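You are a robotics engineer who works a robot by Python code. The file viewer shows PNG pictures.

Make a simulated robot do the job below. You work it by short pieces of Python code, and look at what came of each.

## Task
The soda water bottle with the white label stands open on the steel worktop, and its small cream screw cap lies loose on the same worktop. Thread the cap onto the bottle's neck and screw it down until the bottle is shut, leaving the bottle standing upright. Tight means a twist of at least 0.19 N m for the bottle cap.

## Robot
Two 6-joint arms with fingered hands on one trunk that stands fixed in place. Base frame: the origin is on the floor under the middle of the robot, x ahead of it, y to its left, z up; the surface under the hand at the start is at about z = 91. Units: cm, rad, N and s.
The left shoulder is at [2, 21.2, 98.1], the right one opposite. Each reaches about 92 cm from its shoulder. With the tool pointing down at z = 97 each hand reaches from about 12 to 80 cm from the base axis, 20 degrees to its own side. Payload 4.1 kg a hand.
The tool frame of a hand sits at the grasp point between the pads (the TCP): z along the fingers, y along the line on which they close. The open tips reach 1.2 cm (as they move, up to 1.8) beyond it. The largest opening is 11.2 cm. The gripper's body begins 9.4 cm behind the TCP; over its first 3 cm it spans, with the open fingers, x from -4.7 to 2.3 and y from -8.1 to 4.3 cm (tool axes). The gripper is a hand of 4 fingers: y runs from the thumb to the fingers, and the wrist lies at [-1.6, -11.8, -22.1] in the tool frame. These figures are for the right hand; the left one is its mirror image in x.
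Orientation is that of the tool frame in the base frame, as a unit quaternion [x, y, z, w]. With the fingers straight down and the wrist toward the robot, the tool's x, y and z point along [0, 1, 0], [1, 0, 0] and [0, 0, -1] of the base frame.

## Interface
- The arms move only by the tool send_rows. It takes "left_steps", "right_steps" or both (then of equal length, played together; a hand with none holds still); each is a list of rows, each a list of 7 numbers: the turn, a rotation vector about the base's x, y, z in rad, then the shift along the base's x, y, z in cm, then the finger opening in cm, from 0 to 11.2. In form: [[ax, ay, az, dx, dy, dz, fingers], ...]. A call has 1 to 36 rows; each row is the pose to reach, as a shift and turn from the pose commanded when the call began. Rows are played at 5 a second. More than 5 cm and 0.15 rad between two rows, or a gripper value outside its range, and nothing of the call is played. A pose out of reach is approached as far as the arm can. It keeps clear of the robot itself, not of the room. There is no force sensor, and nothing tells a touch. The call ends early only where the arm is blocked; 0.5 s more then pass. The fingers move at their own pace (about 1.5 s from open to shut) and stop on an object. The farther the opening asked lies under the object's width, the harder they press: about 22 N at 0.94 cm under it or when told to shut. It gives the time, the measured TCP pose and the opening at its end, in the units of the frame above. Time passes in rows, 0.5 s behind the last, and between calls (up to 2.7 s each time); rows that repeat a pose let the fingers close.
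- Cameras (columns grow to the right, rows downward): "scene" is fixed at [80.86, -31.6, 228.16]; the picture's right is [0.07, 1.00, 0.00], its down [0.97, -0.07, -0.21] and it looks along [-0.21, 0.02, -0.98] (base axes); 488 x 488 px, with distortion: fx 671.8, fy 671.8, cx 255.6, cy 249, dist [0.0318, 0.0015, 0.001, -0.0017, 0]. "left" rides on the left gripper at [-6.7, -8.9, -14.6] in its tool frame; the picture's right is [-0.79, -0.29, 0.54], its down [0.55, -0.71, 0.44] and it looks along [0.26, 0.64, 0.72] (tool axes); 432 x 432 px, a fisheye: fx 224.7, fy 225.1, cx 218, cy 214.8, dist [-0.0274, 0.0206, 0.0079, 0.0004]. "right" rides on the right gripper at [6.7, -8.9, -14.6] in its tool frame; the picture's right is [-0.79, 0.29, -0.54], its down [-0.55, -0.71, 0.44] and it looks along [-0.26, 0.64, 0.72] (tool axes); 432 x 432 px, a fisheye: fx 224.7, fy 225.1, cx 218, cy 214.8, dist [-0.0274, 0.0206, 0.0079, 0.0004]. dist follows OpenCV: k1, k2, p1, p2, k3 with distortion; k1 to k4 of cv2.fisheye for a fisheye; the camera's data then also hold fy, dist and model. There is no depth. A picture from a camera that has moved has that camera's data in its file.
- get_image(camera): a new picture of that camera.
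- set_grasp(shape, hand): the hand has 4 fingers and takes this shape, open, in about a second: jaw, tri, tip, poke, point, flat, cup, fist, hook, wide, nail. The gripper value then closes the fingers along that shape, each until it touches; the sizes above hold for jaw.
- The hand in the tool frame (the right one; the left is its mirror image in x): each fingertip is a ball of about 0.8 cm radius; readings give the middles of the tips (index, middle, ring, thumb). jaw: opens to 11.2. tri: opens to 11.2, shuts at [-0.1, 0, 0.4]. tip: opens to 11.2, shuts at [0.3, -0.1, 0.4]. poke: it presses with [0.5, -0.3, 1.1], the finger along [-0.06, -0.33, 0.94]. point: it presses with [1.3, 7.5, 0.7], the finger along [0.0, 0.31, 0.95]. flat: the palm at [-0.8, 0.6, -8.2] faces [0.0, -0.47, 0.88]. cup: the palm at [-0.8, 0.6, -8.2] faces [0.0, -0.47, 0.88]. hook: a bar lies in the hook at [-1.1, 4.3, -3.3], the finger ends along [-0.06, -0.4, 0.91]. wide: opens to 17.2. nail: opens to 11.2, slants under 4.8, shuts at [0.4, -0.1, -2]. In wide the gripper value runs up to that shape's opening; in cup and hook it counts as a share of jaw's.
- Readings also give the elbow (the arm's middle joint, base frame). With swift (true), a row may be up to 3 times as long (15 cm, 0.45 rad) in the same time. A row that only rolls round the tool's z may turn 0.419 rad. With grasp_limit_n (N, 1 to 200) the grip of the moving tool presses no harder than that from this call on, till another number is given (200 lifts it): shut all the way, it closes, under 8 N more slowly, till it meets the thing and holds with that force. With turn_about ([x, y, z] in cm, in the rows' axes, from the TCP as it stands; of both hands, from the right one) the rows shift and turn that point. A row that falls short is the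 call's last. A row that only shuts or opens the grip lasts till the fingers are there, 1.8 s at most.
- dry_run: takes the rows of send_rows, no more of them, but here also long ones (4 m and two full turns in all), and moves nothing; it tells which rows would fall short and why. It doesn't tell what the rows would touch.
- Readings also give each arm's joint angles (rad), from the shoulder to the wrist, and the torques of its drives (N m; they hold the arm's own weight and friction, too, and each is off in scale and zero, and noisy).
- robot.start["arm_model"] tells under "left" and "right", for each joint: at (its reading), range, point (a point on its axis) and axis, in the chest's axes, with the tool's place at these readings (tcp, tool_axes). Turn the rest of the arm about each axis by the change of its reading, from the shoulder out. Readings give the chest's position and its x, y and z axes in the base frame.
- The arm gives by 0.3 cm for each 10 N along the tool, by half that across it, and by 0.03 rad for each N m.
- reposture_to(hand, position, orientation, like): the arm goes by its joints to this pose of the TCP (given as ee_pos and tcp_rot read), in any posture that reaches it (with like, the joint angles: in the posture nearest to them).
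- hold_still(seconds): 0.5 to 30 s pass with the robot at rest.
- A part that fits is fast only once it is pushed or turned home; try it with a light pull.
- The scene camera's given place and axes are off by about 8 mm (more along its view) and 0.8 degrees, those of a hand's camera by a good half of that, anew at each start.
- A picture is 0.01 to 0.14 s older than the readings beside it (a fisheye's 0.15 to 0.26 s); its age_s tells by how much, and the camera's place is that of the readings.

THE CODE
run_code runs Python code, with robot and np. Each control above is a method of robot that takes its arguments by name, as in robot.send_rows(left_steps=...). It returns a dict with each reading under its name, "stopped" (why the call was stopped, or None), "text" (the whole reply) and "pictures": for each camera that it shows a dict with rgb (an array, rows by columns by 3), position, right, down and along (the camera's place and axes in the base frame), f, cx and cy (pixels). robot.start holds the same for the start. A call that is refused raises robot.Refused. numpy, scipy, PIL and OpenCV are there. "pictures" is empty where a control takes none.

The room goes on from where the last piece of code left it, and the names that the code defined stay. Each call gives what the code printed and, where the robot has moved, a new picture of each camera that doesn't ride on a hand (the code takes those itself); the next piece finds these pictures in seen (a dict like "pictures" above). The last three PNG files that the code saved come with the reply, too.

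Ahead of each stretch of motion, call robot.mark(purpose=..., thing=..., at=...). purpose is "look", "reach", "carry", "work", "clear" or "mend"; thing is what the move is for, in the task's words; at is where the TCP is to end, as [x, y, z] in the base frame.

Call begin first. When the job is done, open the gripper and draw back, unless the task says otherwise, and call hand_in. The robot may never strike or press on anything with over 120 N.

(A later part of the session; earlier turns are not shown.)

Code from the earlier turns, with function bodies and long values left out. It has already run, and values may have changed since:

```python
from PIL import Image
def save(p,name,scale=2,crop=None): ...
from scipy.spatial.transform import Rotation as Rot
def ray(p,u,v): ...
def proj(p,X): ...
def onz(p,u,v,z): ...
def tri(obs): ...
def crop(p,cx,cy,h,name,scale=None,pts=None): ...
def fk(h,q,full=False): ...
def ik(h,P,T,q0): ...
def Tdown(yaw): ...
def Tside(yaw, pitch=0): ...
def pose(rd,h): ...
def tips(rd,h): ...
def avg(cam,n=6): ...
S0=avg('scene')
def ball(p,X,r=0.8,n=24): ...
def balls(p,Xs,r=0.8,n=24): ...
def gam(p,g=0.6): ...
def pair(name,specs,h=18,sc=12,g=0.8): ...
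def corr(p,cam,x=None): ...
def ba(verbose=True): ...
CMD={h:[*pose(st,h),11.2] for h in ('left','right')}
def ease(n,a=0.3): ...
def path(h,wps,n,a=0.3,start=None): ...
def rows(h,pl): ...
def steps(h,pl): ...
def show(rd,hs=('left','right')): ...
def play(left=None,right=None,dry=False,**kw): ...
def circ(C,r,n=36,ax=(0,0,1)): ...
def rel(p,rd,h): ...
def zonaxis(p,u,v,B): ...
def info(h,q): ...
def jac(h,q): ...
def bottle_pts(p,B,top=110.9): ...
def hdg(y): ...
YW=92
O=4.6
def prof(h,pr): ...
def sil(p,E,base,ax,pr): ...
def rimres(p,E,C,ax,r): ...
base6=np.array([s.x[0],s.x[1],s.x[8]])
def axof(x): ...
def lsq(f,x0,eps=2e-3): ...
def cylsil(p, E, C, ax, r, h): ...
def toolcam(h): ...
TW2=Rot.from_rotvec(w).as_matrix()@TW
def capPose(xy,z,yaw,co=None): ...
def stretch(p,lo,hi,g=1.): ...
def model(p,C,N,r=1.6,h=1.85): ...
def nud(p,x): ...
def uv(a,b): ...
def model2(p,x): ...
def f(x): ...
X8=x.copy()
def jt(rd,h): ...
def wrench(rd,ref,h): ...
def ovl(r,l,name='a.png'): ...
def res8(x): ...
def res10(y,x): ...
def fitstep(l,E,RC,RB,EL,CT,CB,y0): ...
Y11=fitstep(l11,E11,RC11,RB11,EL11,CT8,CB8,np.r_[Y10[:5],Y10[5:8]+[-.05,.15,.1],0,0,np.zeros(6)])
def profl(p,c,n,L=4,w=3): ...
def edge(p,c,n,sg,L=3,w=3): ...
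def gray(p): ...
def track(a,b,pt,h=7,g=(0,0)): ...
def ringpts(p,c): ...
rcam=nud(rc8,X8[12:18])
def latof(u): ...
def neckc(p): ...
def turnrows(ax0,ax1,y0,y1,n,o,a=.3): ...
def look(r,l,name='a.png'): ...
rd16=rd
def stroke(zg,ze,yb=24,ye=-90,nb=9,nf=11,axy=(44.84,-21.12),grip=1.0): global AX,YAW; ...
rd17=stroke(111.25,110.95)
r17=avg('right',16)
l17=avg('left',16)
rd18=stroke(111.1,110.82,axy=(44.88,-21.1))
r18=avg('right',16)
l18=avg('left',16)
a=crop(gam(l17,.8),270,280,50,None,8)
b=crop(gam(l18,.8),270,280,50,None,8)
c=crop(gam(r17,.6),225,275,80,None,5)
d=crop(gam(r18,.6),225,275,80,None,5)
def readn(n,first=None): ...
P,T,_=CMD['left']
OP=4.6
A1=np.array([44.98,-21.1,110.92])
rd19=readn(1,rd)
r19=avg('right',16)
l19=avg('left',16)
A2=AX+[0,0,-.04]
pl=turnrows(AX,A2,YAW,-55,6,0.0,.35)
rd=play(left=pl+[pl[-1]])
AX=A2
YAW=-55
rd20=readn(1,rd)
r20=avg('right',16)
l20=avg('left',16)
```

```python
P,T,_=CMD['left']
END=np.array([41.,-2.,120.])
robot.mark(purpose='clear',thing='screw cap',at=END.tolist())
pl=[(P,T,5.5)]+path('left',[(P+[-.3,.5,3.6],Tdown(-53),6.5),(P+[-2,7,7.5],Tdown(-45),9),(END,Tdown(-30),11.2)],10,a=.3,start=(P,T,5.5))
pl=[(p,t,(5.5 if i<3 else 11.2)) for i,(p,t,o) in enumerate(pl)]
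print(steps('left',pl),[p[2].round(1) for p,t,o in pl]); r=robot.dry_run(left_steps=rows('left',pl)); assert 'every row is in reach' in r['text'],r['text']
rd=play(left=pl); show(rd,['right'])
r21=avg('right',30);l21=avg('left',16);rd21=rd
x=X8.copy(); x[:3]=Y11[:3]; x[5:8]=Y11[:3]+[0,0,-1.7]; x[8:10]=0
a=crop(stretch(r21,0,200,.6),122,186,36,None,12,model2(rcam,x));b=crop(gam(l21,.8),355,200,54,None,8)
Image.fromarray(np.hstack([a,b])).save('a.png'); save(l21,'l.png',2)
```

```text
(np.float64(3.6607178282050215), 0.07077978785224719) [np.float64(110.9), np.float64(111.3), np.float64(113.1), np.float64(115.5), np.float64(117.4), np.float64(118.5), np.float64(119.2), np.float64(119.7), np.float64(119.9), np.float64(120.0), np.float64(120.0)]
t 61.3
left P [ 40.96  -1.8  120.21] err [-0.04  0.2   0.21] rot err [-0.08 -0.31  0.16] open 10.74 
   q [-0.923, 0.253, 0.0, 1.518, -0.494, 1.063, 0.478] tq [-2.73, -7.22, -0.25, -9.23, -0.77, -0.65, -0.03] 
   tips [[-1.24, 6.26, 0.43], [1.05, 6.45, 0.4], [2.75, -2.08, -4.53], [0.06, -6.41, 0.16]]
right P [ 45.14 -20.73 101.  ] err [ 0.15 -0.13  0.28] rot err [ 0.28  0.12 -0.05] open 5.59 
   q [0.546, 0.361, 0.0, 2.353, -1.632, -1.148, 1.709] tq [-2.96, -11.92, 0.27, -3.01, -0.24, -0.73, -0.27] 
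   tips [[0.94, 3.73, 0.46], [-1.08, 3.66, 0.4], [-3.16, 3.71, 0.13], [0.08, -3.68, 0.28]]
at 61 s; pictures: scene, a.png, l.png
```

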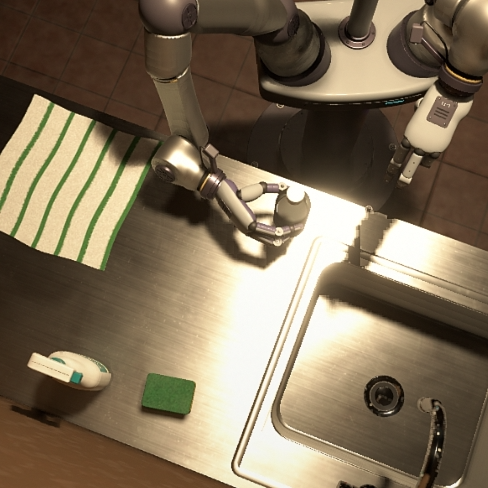

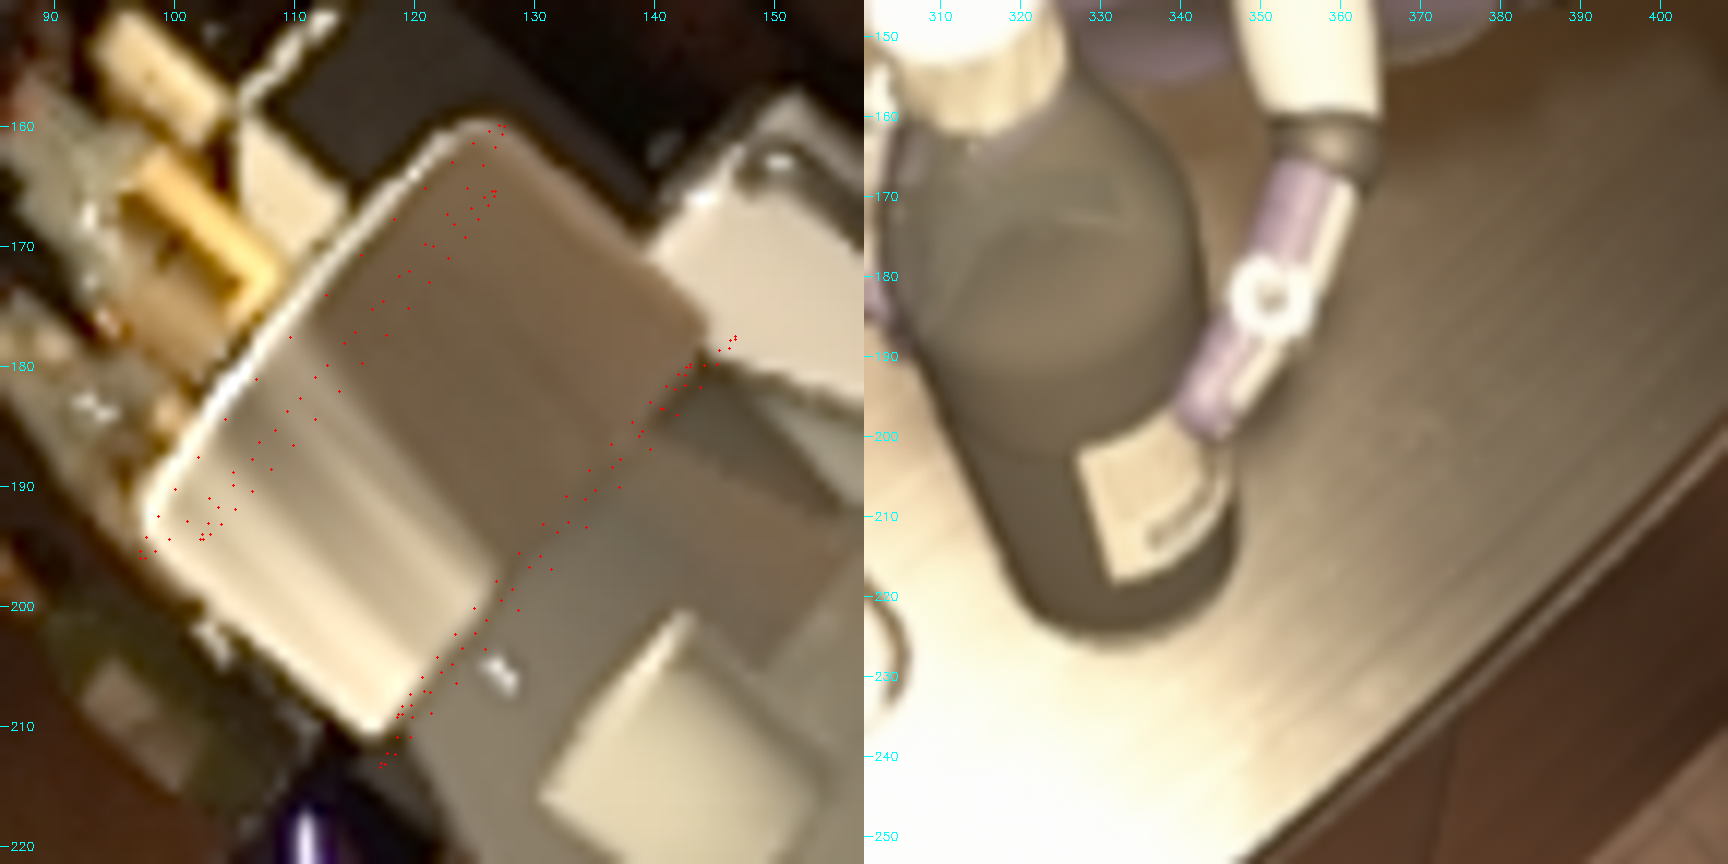

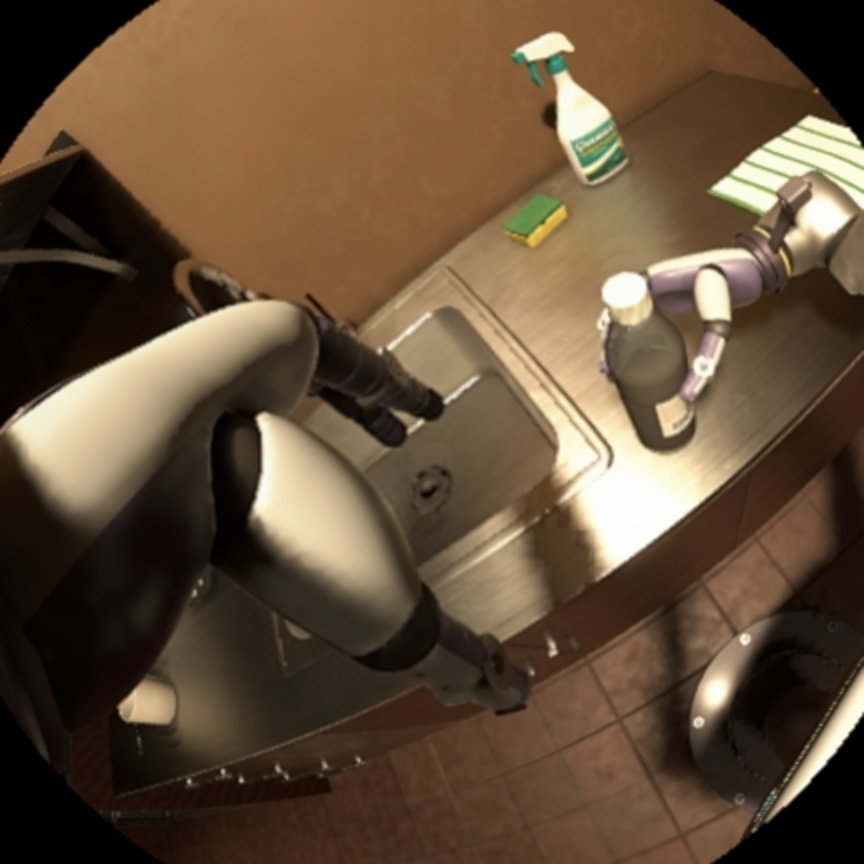

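```python
def Tr(yaw): return Rot.from_euler('z',yaw-YW,degrees=True).as_matrix()@TW2
Rb=Rot.from_euler('z',12-YW,degrees=True).as_matrix()
off=np.array([45.0,-20.62,0])-np.array([44.95,-20.95,0])
GB2=np.array([base6[0],base6[1]+.05,100.8])+Rb@off; print(GB2)
P,T,_=CMD['right']
plR=path('right',[(P+[0.4,0,2.6],Tr(YW-.5),O),((50,-22.5,104.3),Tr(83),O),((66,-31,104.8),Tr(45),O),(GB2+[-0.8,0,2.8],Tr(13),O),(GB2,Tr(12),O)],26,a=.3)
print(steps('right',plR)); r=robot.dry_run(right_steps=rows('right',plR)); print(r['text']); assert 'every row is in reach' in r['text']
robot.mark(purpose='carry',thing='soda water bottle',at=GB2.tolist())
rd=play(right=plR+[plR[-1]])
r22=avg('right',8);rd22=rd; save(r22,'r.png',2)
S22=avg('scene')
a=crop(gam(r22,.7),205,250,110,None,4,bottle_pts(corr(r22,'right'),base6,111.15));b=crop(gam(S22,.7),205,400,55,None,8)
Image.fromarray(np.hstack([a,b])).save('a.png')
```

```text
[ 83.45 -38.35 100.8 ]
(np.float64(3.335077951680694), 0.10431940459085298)
every row is in reach
right fingertips at the last pose, as now bent (base frame): [[84.8, -41.8, 101.7], [84.4, -41.9, 99.7], [83.8, -42.1, 97.7], [83.0, -34.7, 100.7]]
t 67.2
right P [ 83.62 -38.48 100.99] err [ 0.17 -0.13  0.19] rot err [-0.12 -0.02 -0.2 ] open 5.52 
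   q [0.063, 0.932, 0.0, 1.011, 0.827, -0.56, 0.384] tq [-4.92, -17.68, 0.32, -6.49, -0.7, -0.54, -0.08] 
   tips [[0.91, 3.75, 0.47], [-1.08, 3.66, 0.4], [-3.19, 3.75, 0.08], [0.16, -3.64, 0.3]]
at 67 s; pictures: scene, r.png, a.png
```

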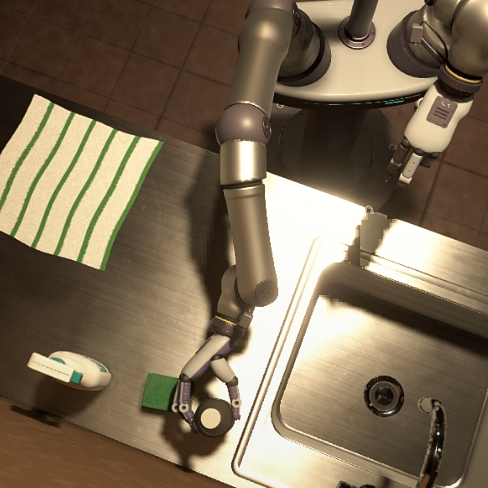

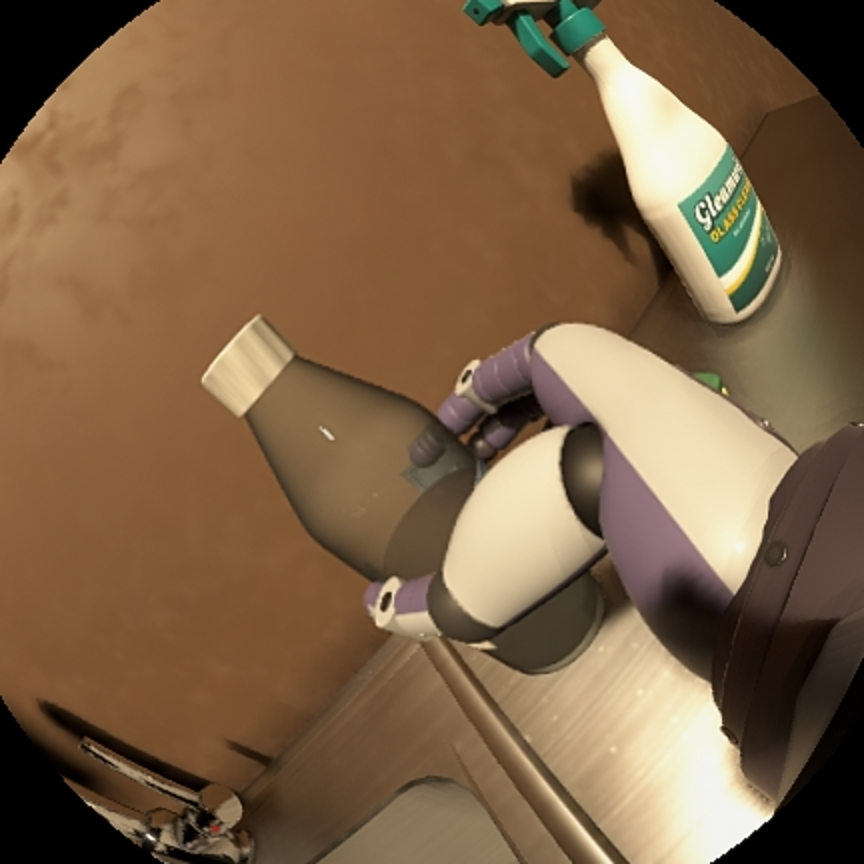

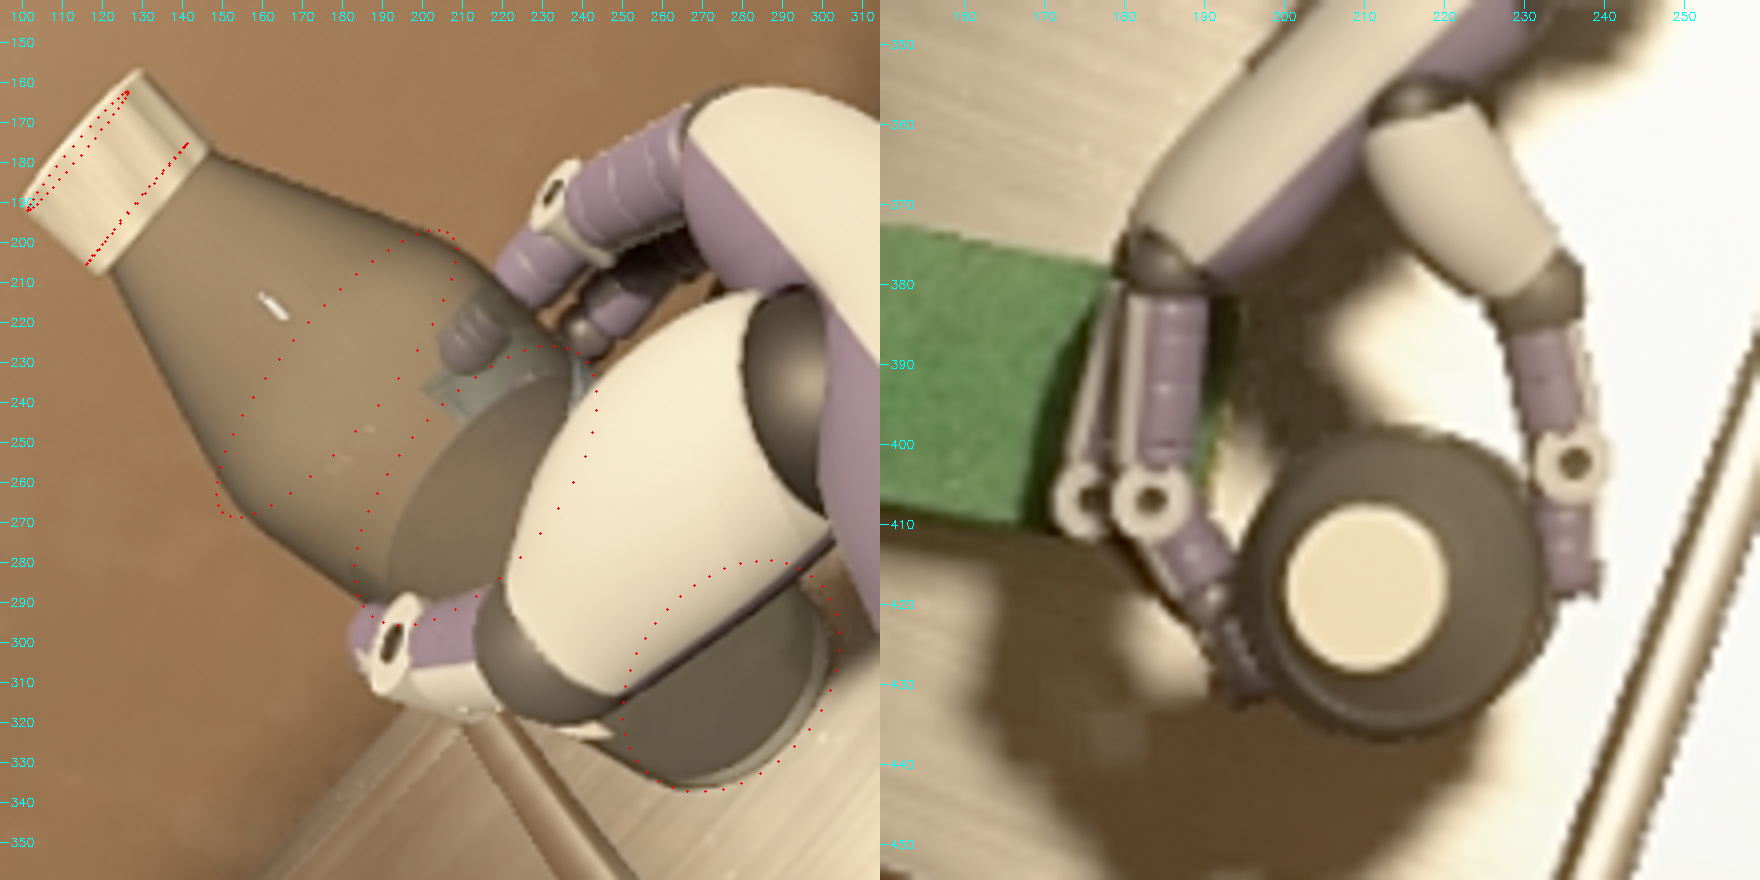

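```python
P,T,_=CMD['right']
END=P-17*hdg(12)+[0,0,6]
robot.mark(purpose='clear',thing='soda water bottle',at=END.tolist())
pl=[(P,T,11.2)]+path('right',[(P-7*hdg(12)+[0,0,1.2],T,11.2),(END,T,11.2)],9,a=.4,start=(P,T,11.2))
r=robot.dry_run(right_steps=rows('right',pl)); assert 'every row is in reach' in r['text'],r['text']
rd=play(right=pl+[pl[-1]])
r23=avg('right',8);S23=avg('scene'); save(r23,'r.png',2)
Image.fromarray(np.hstack([np.asarray(S0['rgb']),np.asarray(S23['rgb'])]).astype(np.uint8)).resize((1760,880),Image.BICUBIC).save('a.png')
a=crop(gam(S0,.7),195,405,55,None,7);b=crop(gam(S23,.7),195,405,55,None,7)
Image.fromarray(np.hstack([a,b])).save('b.png')
```

```text
t 74.5
right P [ 66.86 -42.   106.87] err [ 0.04 -0.11  0.07] rot err [ 0.2   0.01 -0.23] open 10.61 
   q [0.093, 0.445, 0.0, 1.799, 0.548, -0.777, 0.724] tq [-3.97, -13.57, 0.13, -7.76, -1.39, -1.27, -0.13] 
   tips [[1.17, 6.32, 0.43], [-1.03, 6.26, 0.48], [-3.33, 6.38, -0.02], [-0.02, -6.4, 0.2]]
at 74 s; pictures: scene, r.png, a.png, b.png
```

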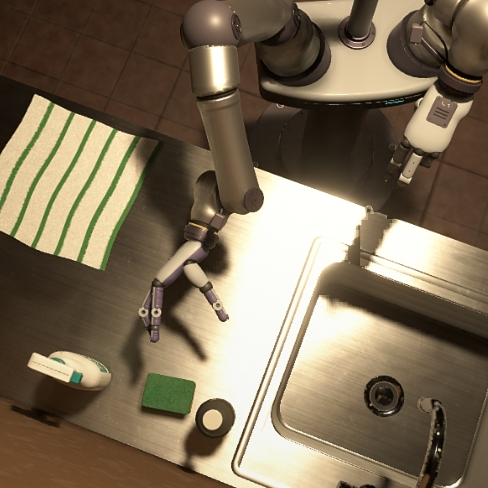

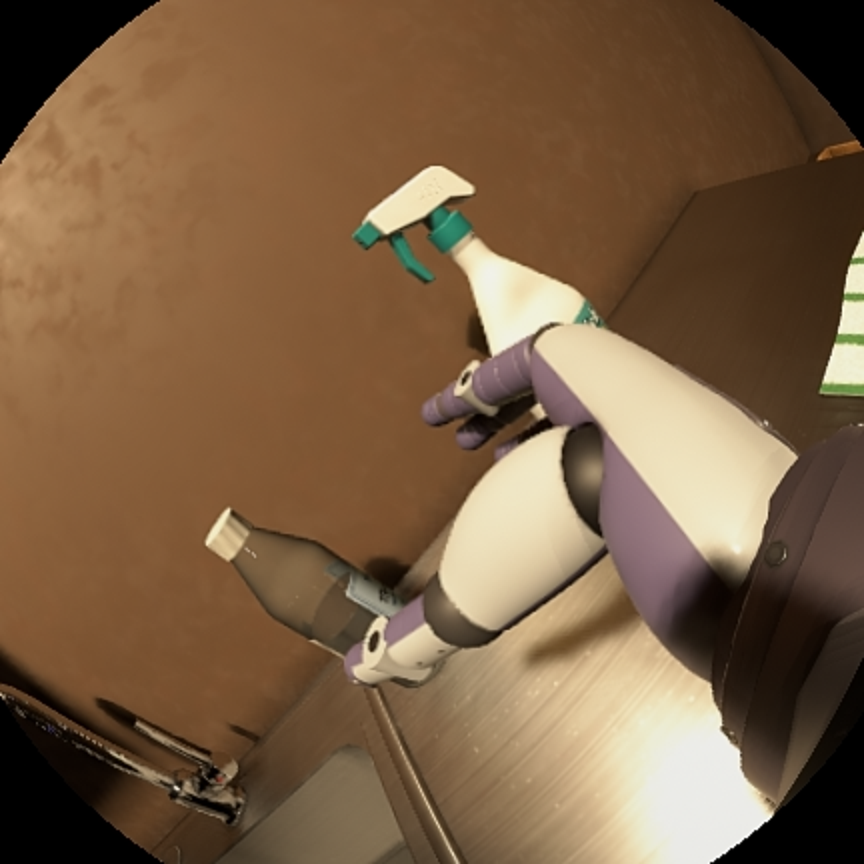

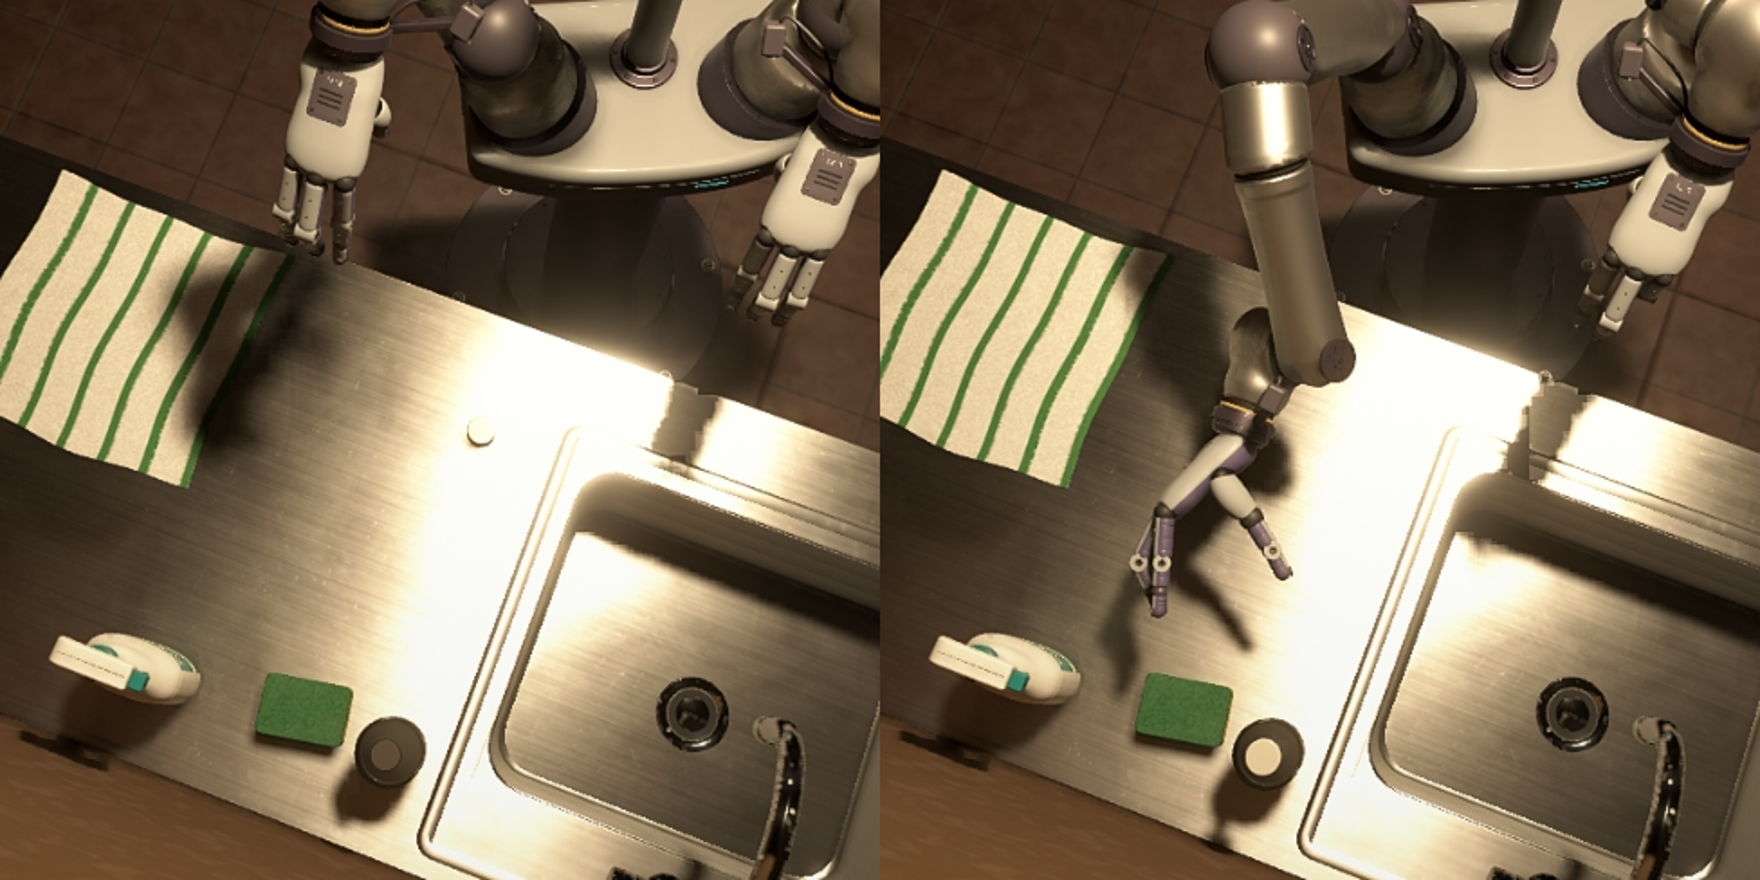

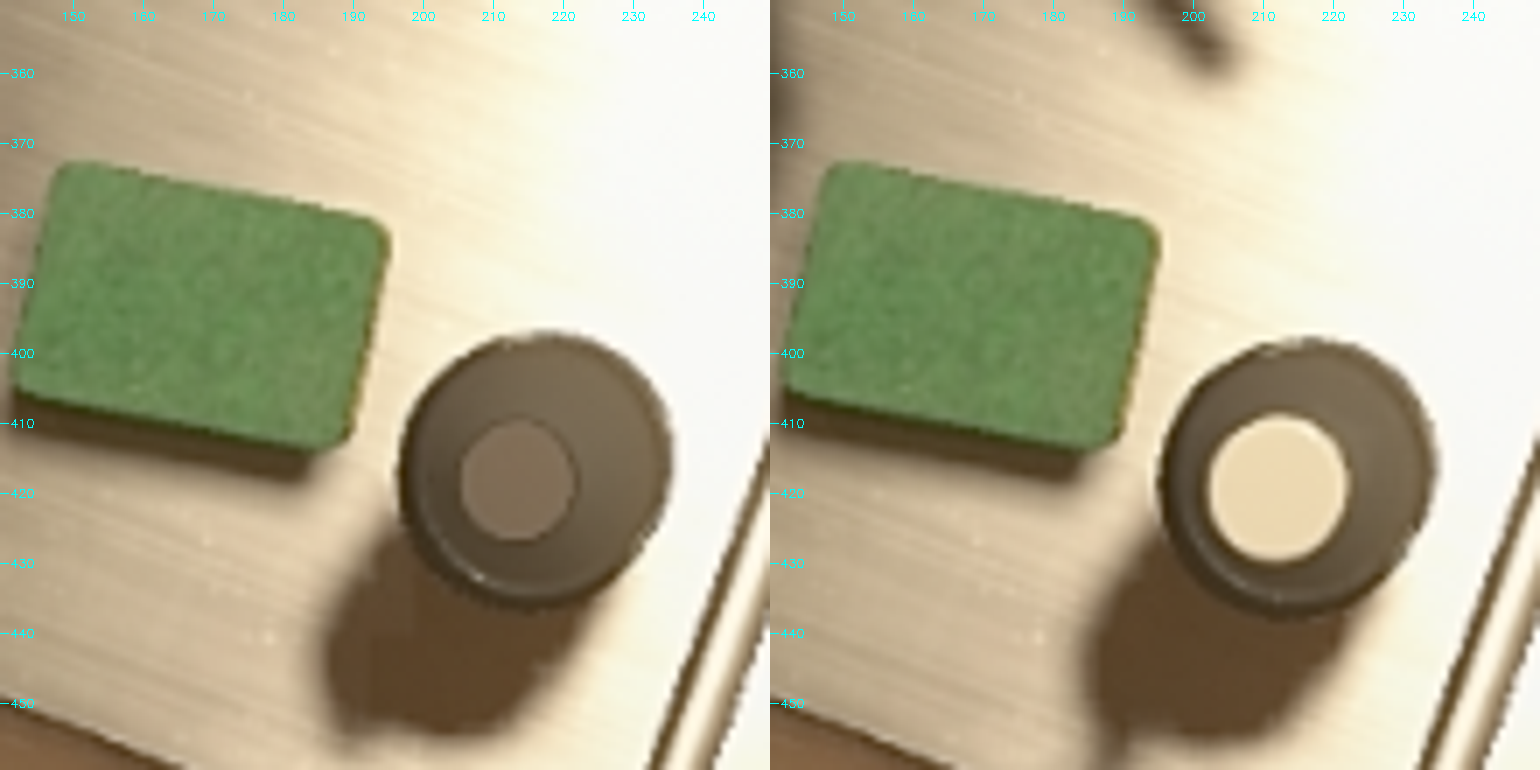

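Request:
hand_in()

```text
Handed in.
```

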